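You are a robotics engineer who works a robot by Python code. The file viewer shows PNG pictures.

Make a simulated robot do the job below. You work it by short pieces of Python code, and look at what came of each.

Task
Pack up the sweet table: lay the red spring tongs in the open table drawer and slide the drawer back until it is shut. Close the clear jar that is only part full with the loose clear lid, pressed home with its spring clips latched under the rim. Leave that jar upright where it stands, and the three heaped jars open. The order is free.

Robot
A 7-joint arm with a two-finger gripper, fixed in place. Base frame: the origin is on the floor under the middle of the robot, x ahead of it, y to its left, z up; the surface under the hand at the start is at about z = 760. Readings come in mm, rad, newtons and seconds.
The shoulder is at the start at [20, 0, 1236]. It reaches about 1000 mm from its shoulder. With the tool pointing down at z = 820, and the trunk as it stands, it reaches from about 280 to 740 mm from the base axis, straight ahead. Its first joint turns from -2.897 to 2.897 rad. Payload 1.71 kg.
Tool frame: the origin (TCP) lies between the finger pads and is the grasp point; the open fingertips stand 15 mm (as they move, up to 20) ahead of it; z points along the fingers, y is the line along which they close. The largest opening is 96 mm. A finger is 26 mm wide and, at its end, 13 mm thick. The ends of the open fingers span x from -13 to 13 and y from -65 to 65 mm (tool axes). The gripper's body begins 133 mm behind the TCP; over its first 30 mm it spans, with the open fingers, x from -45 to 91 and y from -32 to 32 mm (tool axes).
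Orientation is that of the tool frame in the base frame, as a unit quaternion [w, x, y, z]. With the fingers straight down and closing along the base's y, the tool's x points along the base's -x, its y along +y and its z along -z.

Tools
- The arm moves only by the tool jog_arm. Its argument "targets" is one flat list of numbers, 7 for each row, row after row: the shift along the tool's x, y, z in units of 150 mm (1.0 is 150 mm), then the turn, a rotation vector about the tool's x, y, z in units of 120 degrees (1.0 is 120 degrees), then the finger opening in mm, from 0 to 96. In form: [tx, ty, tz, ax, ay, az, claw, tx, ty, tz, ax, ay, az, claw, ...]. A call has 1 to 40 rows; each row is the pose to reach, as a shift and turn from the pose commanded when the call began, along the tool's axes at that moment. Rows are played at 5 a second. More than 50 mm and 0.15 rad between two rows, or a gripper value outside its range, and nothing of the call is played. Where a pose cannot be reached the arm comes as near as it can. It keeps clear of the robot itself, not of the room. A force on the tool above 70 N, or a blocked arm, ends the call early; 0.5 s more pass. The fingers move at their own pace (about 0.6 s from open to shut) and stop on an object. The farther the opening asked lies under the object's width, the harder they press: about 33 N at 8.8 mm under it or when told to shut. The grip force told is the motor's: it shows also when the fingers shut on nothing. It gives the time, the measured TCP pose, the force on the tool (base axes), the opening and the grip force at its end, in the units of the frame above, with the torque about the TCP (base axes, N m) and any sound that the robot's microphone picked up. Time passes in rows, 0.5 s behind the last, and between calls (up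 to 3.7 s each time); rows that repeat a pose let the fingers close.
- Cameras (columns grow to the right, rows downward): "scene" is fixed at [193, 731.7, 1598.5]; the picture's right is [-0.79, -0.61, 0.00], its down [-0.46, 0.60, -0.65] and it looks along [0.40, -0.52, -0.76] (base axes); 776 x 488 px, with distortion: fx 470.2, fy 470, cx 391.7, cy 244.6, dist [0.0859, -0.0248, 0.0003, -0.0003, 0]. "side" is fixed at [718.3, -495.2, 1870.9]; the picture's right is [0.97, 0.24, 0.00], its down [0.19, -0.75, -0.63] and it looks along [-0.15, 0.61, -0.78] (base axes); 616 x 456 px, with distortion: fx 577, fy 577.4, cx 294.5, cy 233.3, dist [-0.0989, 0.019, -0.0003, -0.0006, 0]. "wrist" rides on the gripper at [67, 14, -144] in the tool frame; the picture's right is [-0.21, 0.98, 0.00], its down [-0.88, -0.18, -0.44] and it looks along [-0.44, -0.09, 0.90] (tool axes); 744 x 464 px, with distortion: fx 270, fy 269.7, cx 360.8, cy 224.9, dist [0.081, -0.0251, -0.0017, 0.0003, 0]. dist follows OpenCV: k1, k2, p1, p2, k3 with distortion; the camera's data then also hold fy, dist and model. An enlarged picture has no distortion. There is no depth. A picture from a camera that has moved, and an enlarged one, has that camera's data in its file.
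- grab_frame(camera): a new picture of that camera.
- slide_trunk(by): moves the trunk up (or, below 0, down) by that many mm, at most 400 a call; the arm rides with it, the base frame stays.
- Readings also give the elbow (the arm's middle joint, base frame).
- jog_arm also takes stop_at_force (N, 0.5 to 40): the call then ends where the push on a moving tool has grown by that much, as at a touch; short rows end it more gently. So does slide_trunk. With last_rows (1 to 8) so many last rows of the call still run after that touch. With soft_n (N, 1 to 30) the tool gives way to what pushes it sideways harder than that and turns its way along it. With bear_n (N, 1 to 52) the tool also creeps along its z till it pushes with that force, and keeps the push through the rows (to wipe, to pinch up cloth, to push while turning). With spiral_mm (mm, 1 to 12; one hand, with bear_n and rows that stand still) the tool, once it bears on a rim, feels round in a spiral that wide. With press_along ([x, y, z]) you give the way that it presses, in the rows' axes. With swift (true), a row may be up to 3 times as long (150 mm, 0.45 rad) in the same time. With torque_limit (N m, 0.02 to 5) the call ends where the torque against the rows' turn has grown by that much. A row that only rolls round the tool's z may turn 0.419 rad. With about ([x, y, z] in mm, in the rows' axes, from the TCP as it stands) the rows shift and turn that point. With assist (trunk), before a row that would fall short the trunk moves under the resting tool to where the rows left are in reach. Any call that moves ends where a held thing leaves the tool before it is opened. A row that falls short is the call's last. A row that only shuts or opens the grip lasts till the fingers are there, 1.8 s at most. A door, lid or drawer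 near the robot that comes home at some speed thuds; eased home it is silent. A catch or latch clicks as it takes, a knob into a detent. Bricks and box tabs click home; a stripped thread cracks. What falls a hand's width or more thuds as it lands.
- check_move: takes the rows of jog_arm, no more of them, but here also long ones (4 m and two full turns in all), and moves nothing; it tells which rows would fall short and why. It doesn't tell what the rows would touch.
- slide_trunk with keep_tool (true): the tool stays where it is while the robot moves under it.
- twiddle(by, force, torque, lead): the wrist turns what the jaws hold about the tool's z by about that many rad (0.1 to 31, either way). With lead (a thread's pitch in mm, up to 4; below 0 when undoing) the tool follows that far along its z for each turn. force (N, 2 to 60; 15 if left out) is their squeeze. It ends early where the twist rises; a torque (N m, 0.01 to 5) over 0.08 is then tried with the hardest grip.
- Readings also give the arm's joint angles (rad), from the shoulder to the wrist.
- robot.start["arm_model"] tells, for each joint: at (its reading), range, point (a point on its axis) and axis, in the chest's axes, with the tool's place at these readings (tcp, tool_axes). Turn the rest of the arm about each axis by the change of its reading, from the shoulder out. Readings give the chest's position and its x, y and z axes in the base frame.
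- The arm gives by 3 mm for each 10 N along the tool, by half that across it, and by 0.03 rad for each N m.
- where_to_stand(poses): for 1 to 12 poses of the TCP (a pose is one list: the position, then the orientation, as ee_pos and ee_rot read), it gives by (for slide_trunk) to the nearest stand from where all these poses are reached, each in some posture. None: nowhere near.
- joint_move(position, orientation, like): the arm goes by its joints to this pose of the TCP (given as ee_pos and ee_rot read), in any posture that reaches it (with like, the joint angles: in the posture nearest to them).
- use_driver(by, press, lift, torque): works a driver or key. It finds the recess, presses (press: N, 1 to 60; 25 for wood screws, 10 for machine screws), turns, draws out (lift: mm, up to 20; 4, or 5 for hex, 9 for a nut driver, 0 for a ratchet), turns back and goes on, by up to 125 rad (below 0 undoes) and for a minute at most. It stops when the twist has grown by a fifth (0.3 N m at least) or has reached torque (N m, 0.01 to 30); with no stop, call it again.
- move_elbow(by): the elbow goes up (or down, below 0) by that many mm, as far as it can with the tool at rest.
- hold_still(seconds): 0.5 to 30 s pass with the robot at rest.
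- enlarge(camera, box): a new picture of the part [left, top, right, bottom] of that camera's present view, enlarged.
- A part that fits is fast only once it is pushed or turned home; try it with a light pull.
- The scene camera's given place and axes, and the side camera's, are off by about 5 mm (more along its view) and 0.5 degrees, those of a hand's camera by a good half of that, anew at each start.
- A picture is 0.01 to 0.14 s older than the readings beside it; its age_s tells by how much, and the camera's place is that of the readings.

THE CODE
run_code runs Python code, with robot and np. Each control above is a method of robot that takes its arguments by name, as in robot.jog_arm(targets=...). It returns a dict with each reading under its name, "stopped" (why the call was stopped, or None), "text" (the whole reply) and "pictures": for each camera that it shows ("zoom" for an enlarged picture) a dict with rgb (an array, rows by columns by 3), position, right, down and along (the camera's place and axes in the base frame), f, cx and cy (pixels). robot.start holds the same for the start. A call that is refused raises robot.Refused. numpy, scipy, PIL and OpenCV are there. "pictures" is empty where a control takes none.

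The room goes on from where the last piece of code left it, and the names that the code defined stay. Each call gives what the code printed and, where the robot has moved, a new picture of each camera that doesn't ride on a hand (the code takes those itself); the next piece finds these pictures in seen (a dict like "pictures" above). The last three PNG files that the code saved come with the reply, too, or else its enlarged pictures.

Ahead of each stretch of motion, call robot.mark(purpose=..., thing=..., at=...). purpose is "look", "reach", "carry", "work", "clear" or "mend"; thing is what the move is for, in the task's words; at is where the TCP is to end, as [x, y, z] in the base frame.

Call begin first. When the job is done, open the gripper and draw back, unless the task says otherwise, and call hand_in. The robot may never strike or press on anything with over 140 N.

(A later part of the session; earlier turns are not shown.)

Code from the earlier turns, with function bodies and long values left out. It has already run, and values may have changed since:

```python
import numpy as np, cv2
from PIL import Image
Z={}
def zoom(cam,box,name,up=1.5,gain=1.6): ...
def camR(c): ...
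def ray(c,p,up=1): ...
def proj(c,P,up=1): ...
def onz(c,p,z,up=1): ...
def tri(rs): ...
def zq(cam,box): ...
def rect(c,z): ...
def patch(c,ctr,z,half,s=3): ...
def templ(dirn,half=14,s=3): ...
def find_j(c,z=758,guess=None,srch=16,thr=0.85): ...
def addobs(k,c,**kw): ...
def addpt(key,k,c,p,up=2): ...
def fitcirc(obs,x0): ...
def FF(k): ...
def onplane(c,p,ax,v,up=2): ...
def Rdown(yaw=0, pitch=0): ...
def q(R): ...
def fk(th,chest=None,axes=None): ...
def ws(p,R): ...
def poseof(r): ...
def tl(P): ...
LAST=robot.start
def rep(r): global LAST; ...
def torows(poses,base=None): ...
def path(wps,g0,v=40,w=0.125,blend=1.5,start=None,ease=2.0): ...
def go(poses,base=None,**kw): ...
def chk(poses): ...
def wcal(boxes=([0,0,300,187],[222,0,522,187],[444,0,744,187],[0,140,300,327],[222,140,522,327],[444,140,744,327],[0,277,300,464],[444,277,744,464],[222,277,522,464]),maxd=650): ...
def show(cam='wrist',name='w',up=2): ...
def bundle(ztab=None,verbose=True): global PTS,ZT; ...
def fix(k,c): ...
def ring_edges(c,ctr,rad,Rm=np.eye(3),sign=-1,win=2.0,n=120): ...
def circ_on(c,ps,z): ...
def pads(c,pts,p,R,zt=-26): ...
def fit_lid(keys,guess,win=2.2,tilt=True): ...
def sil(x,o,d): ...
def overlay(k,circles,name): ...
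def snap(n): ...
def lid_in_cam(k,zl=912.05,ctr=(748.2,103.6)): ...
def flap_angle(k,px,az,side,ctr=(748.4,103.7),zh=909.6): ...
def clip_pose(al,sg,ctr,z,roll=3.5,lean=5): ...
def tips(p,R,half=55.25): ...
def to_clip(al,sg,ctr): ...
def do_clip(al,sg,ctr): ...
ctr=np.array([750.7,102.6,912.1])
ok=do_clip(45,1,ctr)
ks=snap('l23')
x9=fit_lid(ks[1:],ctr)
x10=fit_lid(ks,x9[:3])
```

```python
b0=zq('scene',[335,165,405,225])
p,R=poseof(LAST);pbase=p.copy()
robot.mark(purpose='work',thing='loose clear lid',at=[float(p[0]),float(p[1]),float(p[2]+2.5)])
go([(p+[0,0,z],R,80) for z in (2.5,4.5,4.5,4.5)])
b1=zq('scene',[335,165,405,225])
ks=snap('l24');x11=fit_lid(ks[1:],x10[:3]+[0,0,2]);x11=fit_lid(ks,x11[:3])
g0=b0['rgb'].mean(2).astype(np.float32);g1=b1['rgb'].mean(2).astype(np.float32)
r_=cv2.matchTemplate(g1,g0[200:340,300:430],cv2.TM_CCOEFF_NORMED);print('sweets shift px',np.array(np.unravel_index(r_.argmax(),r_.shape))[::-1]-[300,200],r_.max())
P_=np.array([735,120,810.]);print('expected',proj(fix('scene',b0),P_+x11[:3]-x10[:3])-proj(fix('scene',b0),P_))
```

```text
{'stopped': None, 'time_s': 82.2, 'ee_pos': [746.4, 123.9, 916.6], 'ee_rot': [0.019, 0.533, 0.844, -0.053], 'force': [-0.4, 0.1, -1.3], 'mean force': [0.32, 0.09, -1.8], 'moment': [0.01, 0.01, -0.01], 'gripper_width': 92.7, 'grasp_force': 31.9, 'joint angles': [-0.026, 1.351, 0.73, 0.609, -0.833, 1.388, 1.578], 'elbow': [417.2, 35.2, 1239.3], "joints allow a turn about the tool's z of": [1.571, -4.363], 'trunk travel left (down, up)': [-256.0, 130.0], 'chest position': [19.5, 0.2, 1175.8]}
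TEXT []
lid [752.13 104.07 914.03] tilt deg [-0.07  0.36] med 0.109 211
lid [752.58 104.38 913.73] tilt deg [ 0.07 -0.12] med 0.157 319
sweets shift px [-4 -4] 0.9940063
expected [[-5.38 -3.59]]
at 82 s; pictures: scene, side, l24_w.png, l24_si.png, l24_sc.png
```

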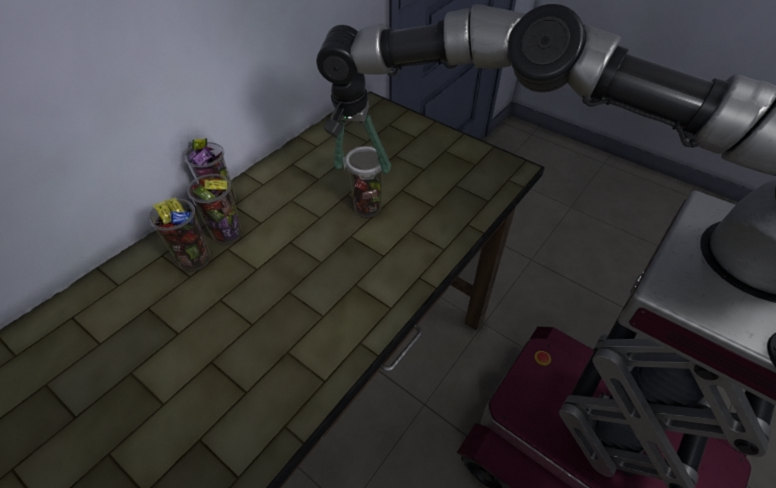

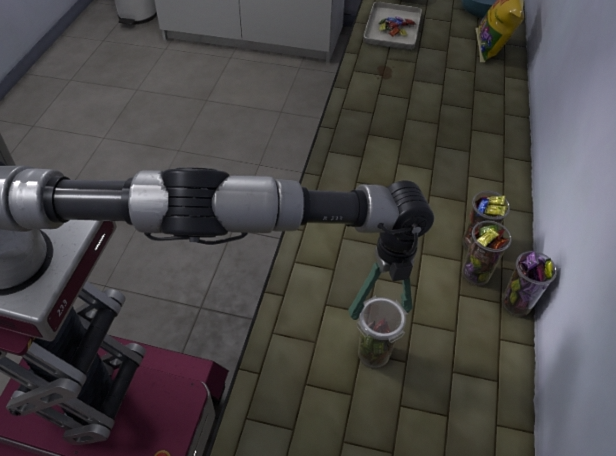

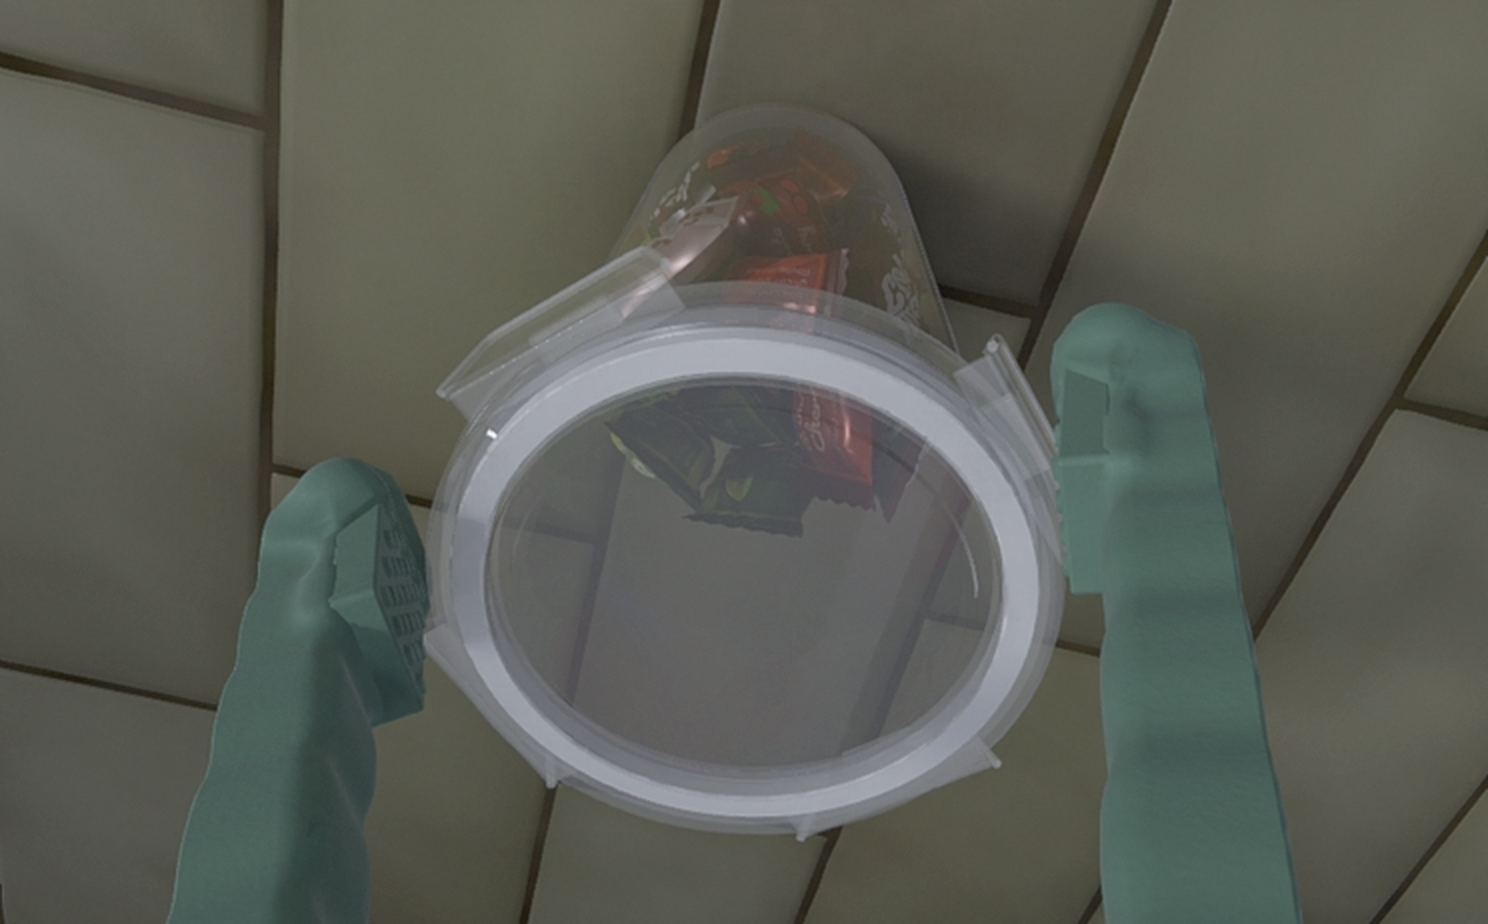

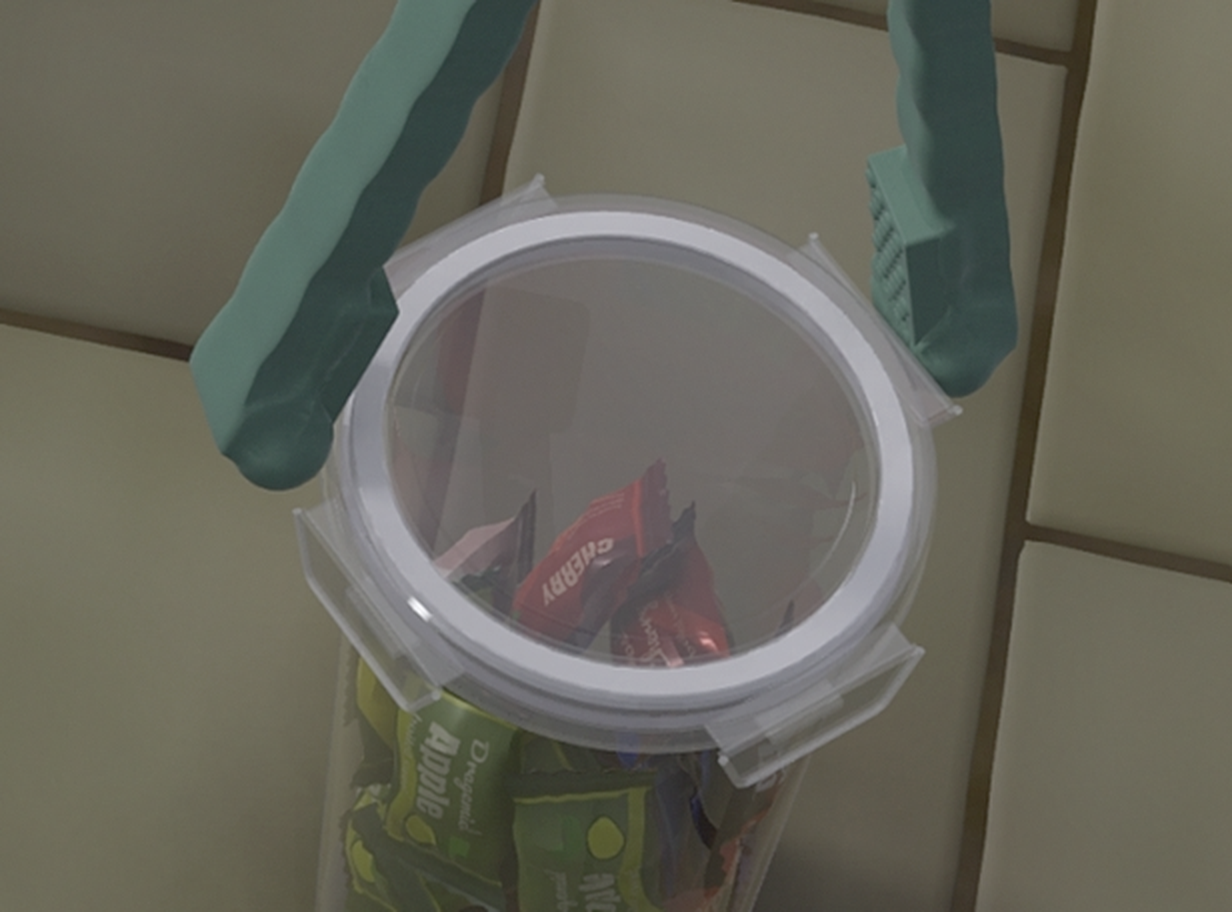

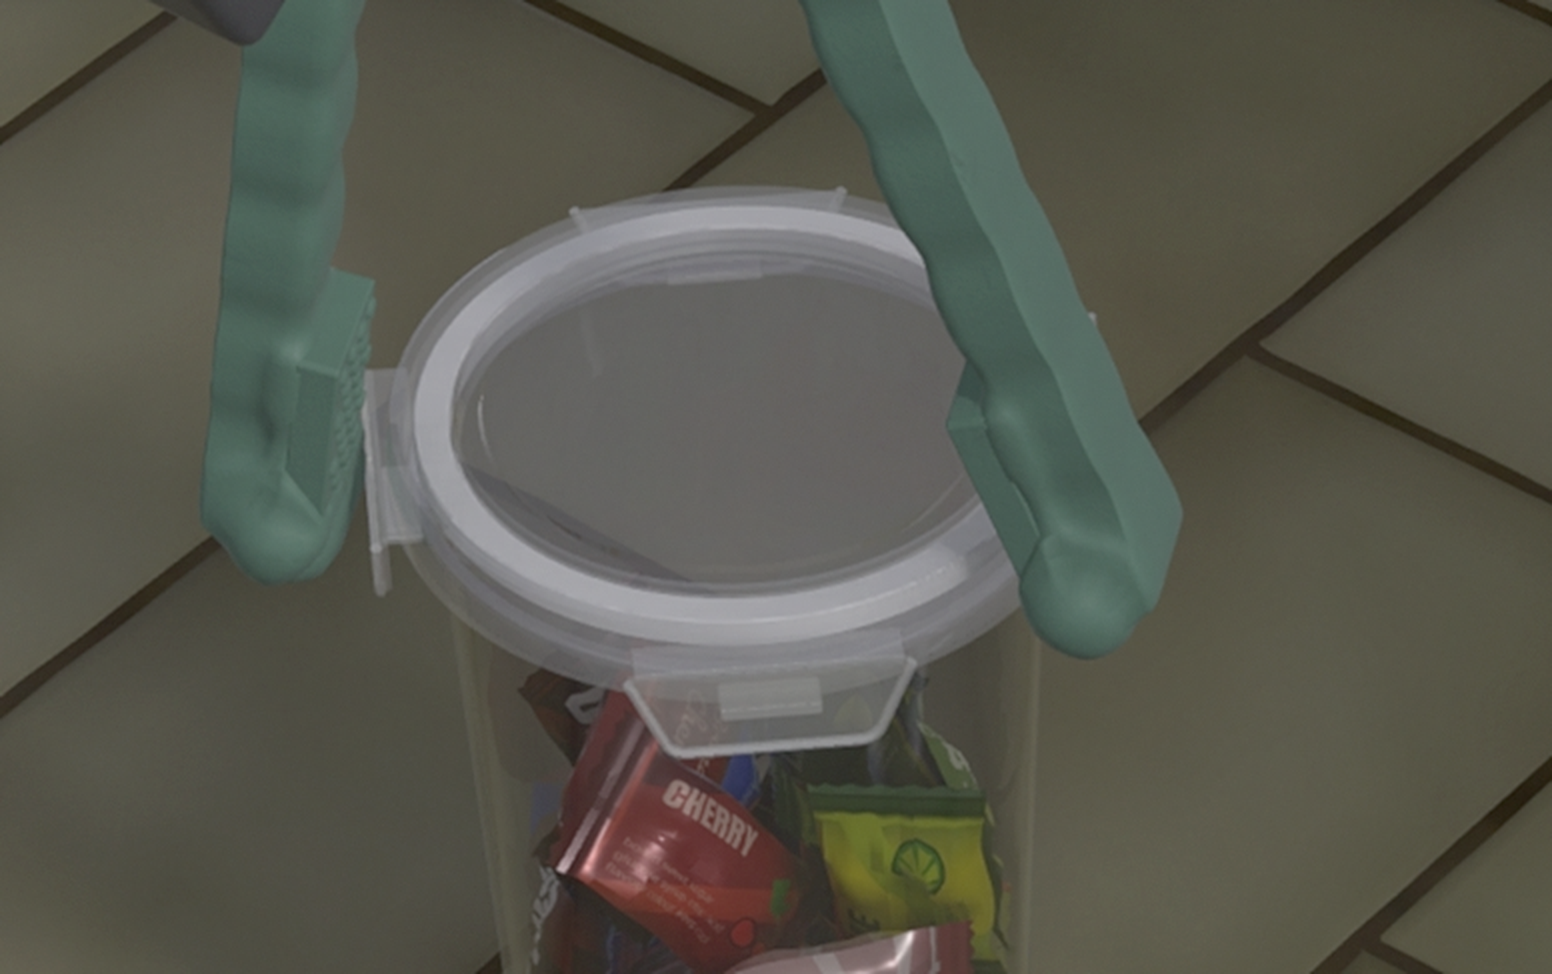

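```python
p,R=poseof(LAST)
robot.mark(purpose='clear',thing='part-full clear jar',at=[640.,105.,1040.])
q1=p+[-0.7,-0.3,-3.3]
r=go([(p+[-0.5,-0.2,-2],R,80),(q1,R,80),(q1,R,96)])
if r['gripper_width']>95 and np.linalg.norm(r['force'])<2.5:
    p,R=poseof(LAST)
    ps=[(p+[0,0,z],R,96) for z in (4,11,20,32)]
    ps+=path([(p+[-6,0,62],R,96),(np.array([640,105,1040.]),Rdown(-45,3),96)],96,v=30,start=(p+[0,0,32],R),ease=1.2)
    go(ps)
zoom('scene',[325,135,410,225],'e_sc',2)
zoom('side',[335,285,425,375],'e_si',2)
show()
fit_lid(['e_sc','e_si'],np.array([751.4,103.4,912.1]));
```

```text
{'stopped': None, 'time_s': 83.1, 'ee_pos': [746.3, 123.6, 914.5], 'ee_rot': [0.018, 0.534, 0.843, -0.054], 'force': [0.5, -0.1, -0.3], 'moment': [0.02, 0.01, -0.04], 'gripper_width': 95.8, 'grasp_force': 0.0, 'joint angles': [-0.03, 1.358, 0.728, 0.6, -0.833, 1.389, 1.578], 'elbow': [419.3, 37.9, 1236.1], "joints allow a turn about the tool's z of": [1.571, -4.538], 'trunk travel left (down, up)': [-256.0, 130.0], 'chest position': [19.3, 0.1, 1175.9]}
TEXT []
{'stopped': None, 'time_s': 85.8, 'ee_pos': [635.2, 101.9, 1036.8], 'ee_rot': [0.031, 0.382, 0.924, -0.008], 'force': [-1.1, -0.5, -0.6], 'moment': [-0.03, -0.02, -0.02], 'gripper_width': 95.8, 'grasp_force': 0.0, 'joint angles': [0.342, 0.908, 0.956, 1.454, -0.85, 1.157, 1.545], 'elbow': [340.9, -84.8, 1407.3], "joints allow a turn about the tool's z of": [2.618, -4.712], 'trunk travel left (down, up)': [-256.0, 130.0], 'chest position': [18.4, 0.3, 1175.8]}
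TEXT []
e_sc {'position': array([ 193. ,  731.7, 1598.5]), 'right': array([-0.79, -0.61,  0.  ]), 'down': array([-0.46,  0.6 , -0.65]), 'along': array([ 0.4 , -0.52, -0.76]), 'f': np.float64(2558.3), 'cx': np.float64(519.1), 'cy': np.float64(593.7), 'age_s': np.float64(0.063), 'rgb': (487, 776, 3)}
e_si {'position': array([ 718.3, -495.2, 1870.9]), 'right': array([0.97, 0.24, 0.  ]), 'down': array([ 0.19, -0.75, -0.63]), 'along': array([-0.15,  0.61, -0.78]), 'f': np.float64(2873.3), 'cx': np.float64(-121.9), 'cy': np.float64(-257.7), 'age_s': np.float64(0.1), 'rgb': (456, 616, 3)}
lid [752.03 103.3  912.17] tilt deg [0.07 0.09] med 0.103 264
at 86 s; pictures: scene, side, e_sc.png, e_si.png, w.png
```

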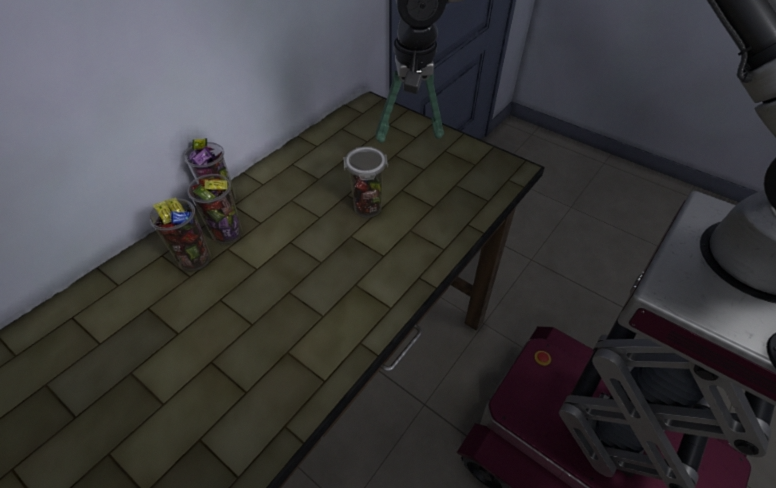

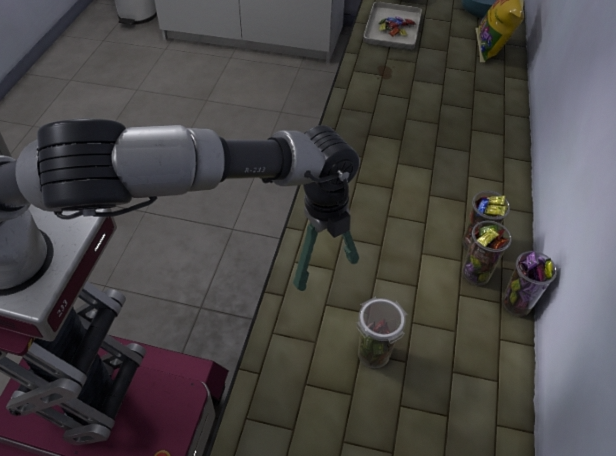

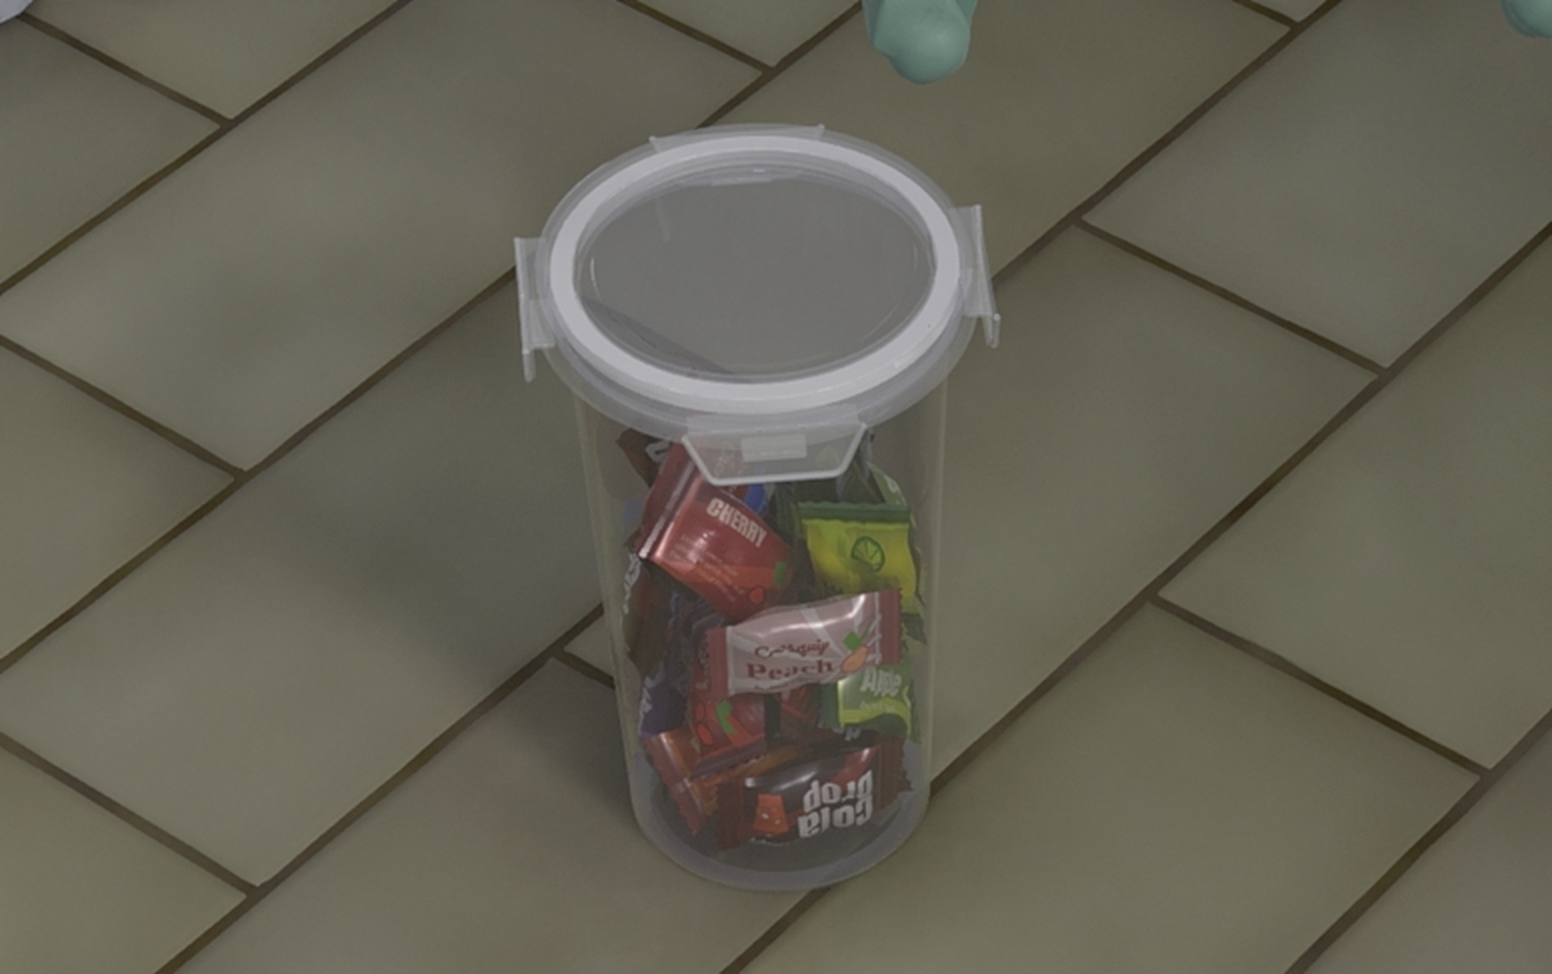

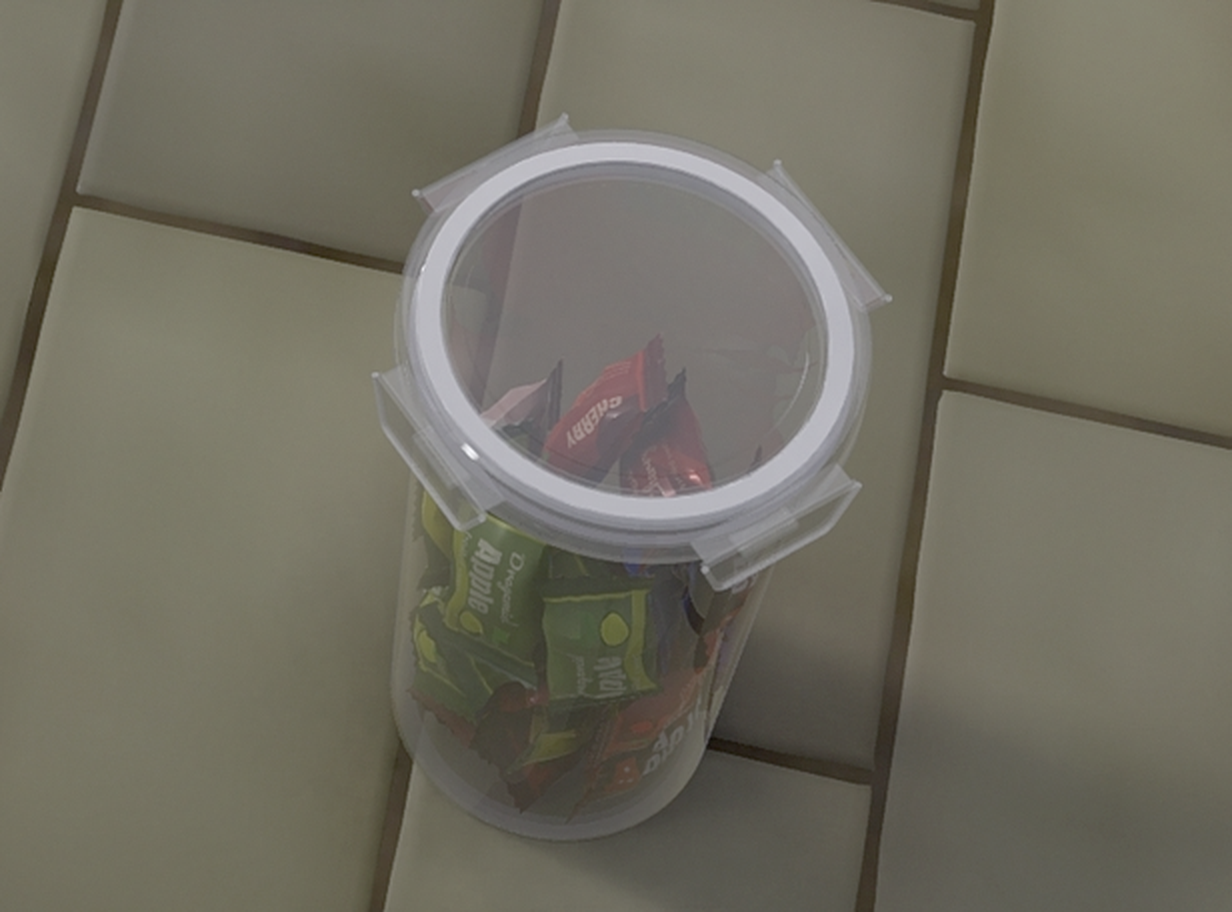

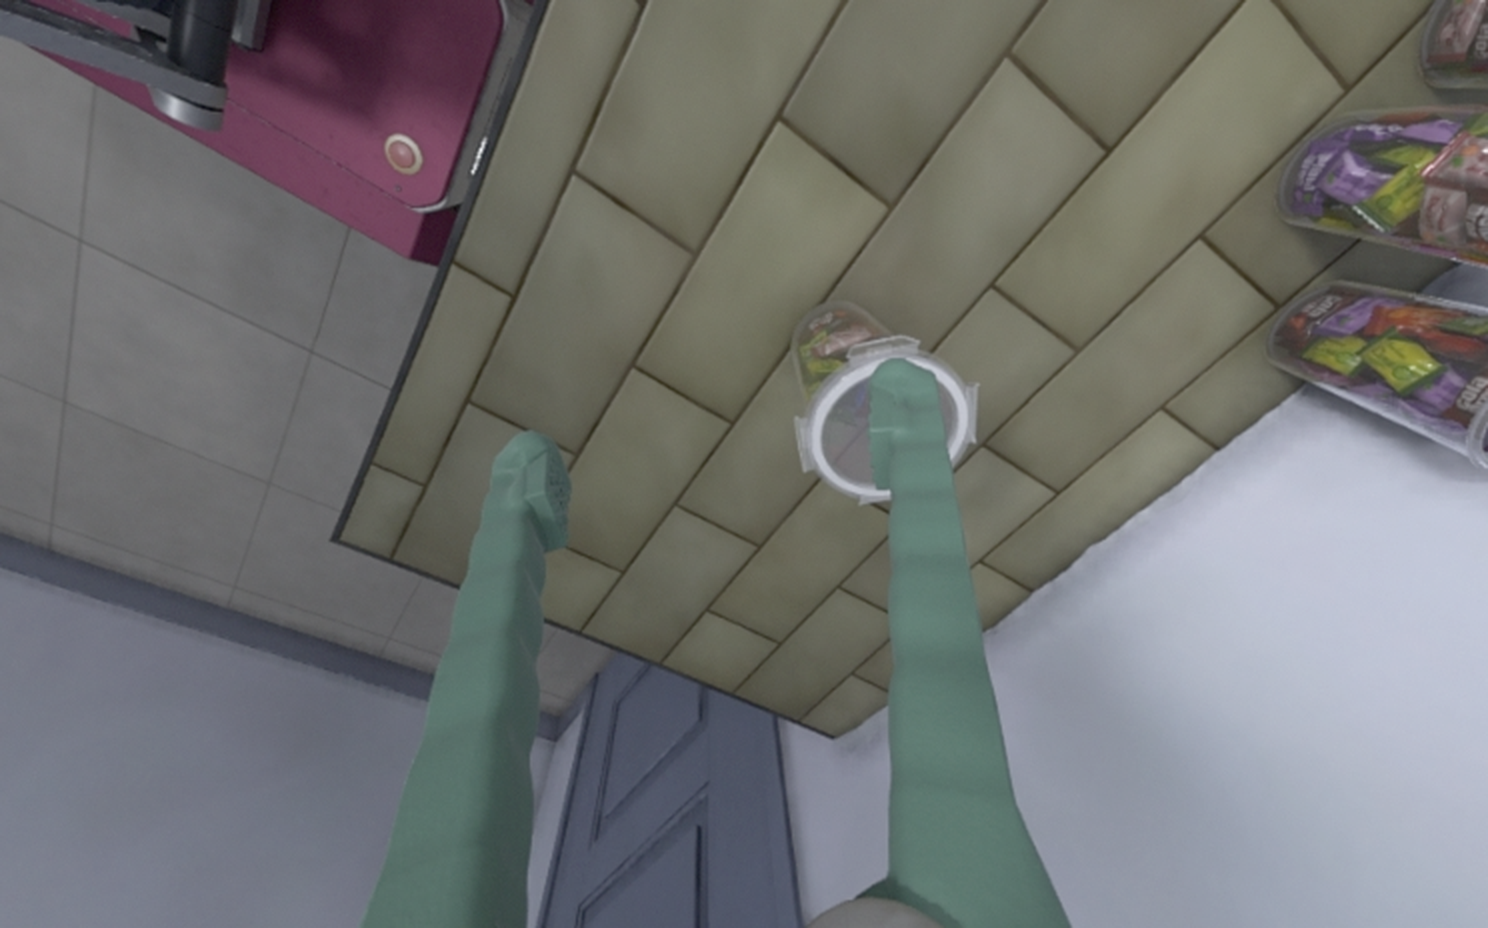

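```python
z=zoom('scene',[290,330,450,470],'d6_sc',2)
g0=Z['d5_sc']['rgb'].mean(2).astype(np.float32);g1=z['rgb'].mean(2).astype(np.float32)
r_=cv2.matchTemplate(g1,g0[115:150,435:475],cv2.TM_CCOEFF_NORMED);print('handle shift px',np.array(np.unravel_index(r_.argmax(),r_.shape))[::-1]-[435,115],r_.max())
a=robot.start['pictures']['scene']['rgb'][120:290,130:260];b=seen['scene']['rgb'][120:290,130:260]
Image.fromarray(np.hstack([a,b])).resize((1040,680),Image.LANCZOS).save('cmp.png')
```

```text
d6_sc {'position': array([ 193. ,  731.7, 1598.5]), 'right': array([-0.79, -0.61,  0.  ]), 'down': array([-0.46,  0.6 , -0.65]), 'along': array([ 0.4 , -0.52, -0.76]), 'f': np.float64(1678.3), 'cx': np.float64(464.6), 'cy': np.float64(-302.8), 'age_s': np.float64(0.063), 'rgb': (487, 776, 3)}
handle shift px [0 0] 0.96500754
at 86 s; pictures: d6_sc.png, cmp.png
```

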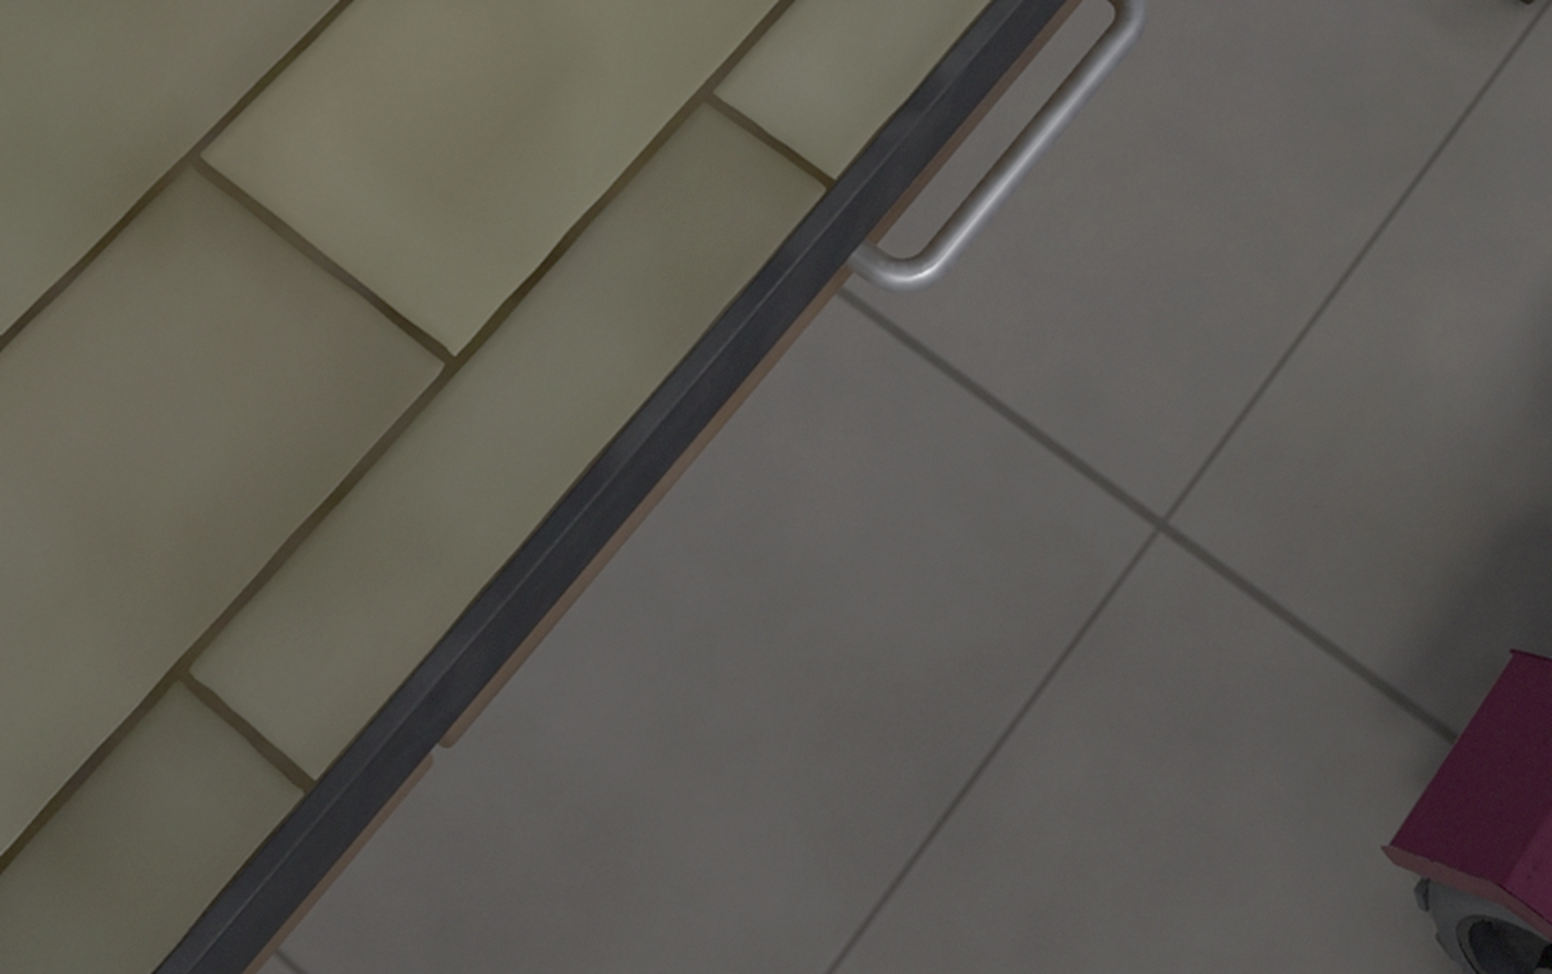

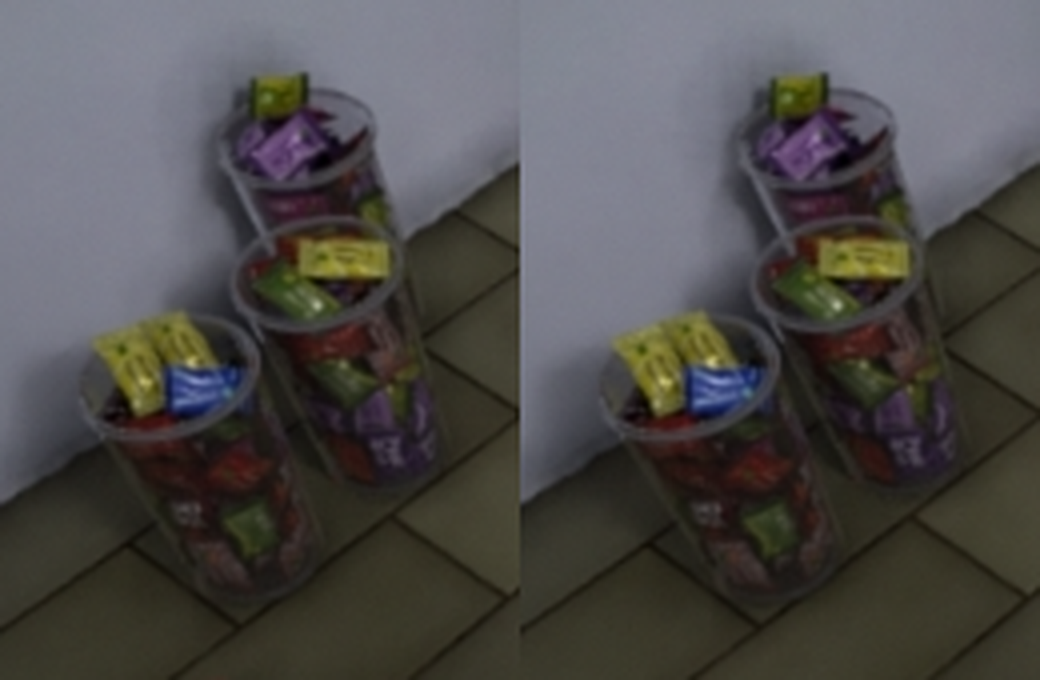

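Request:
hand_in()

```text
Handed in.
```

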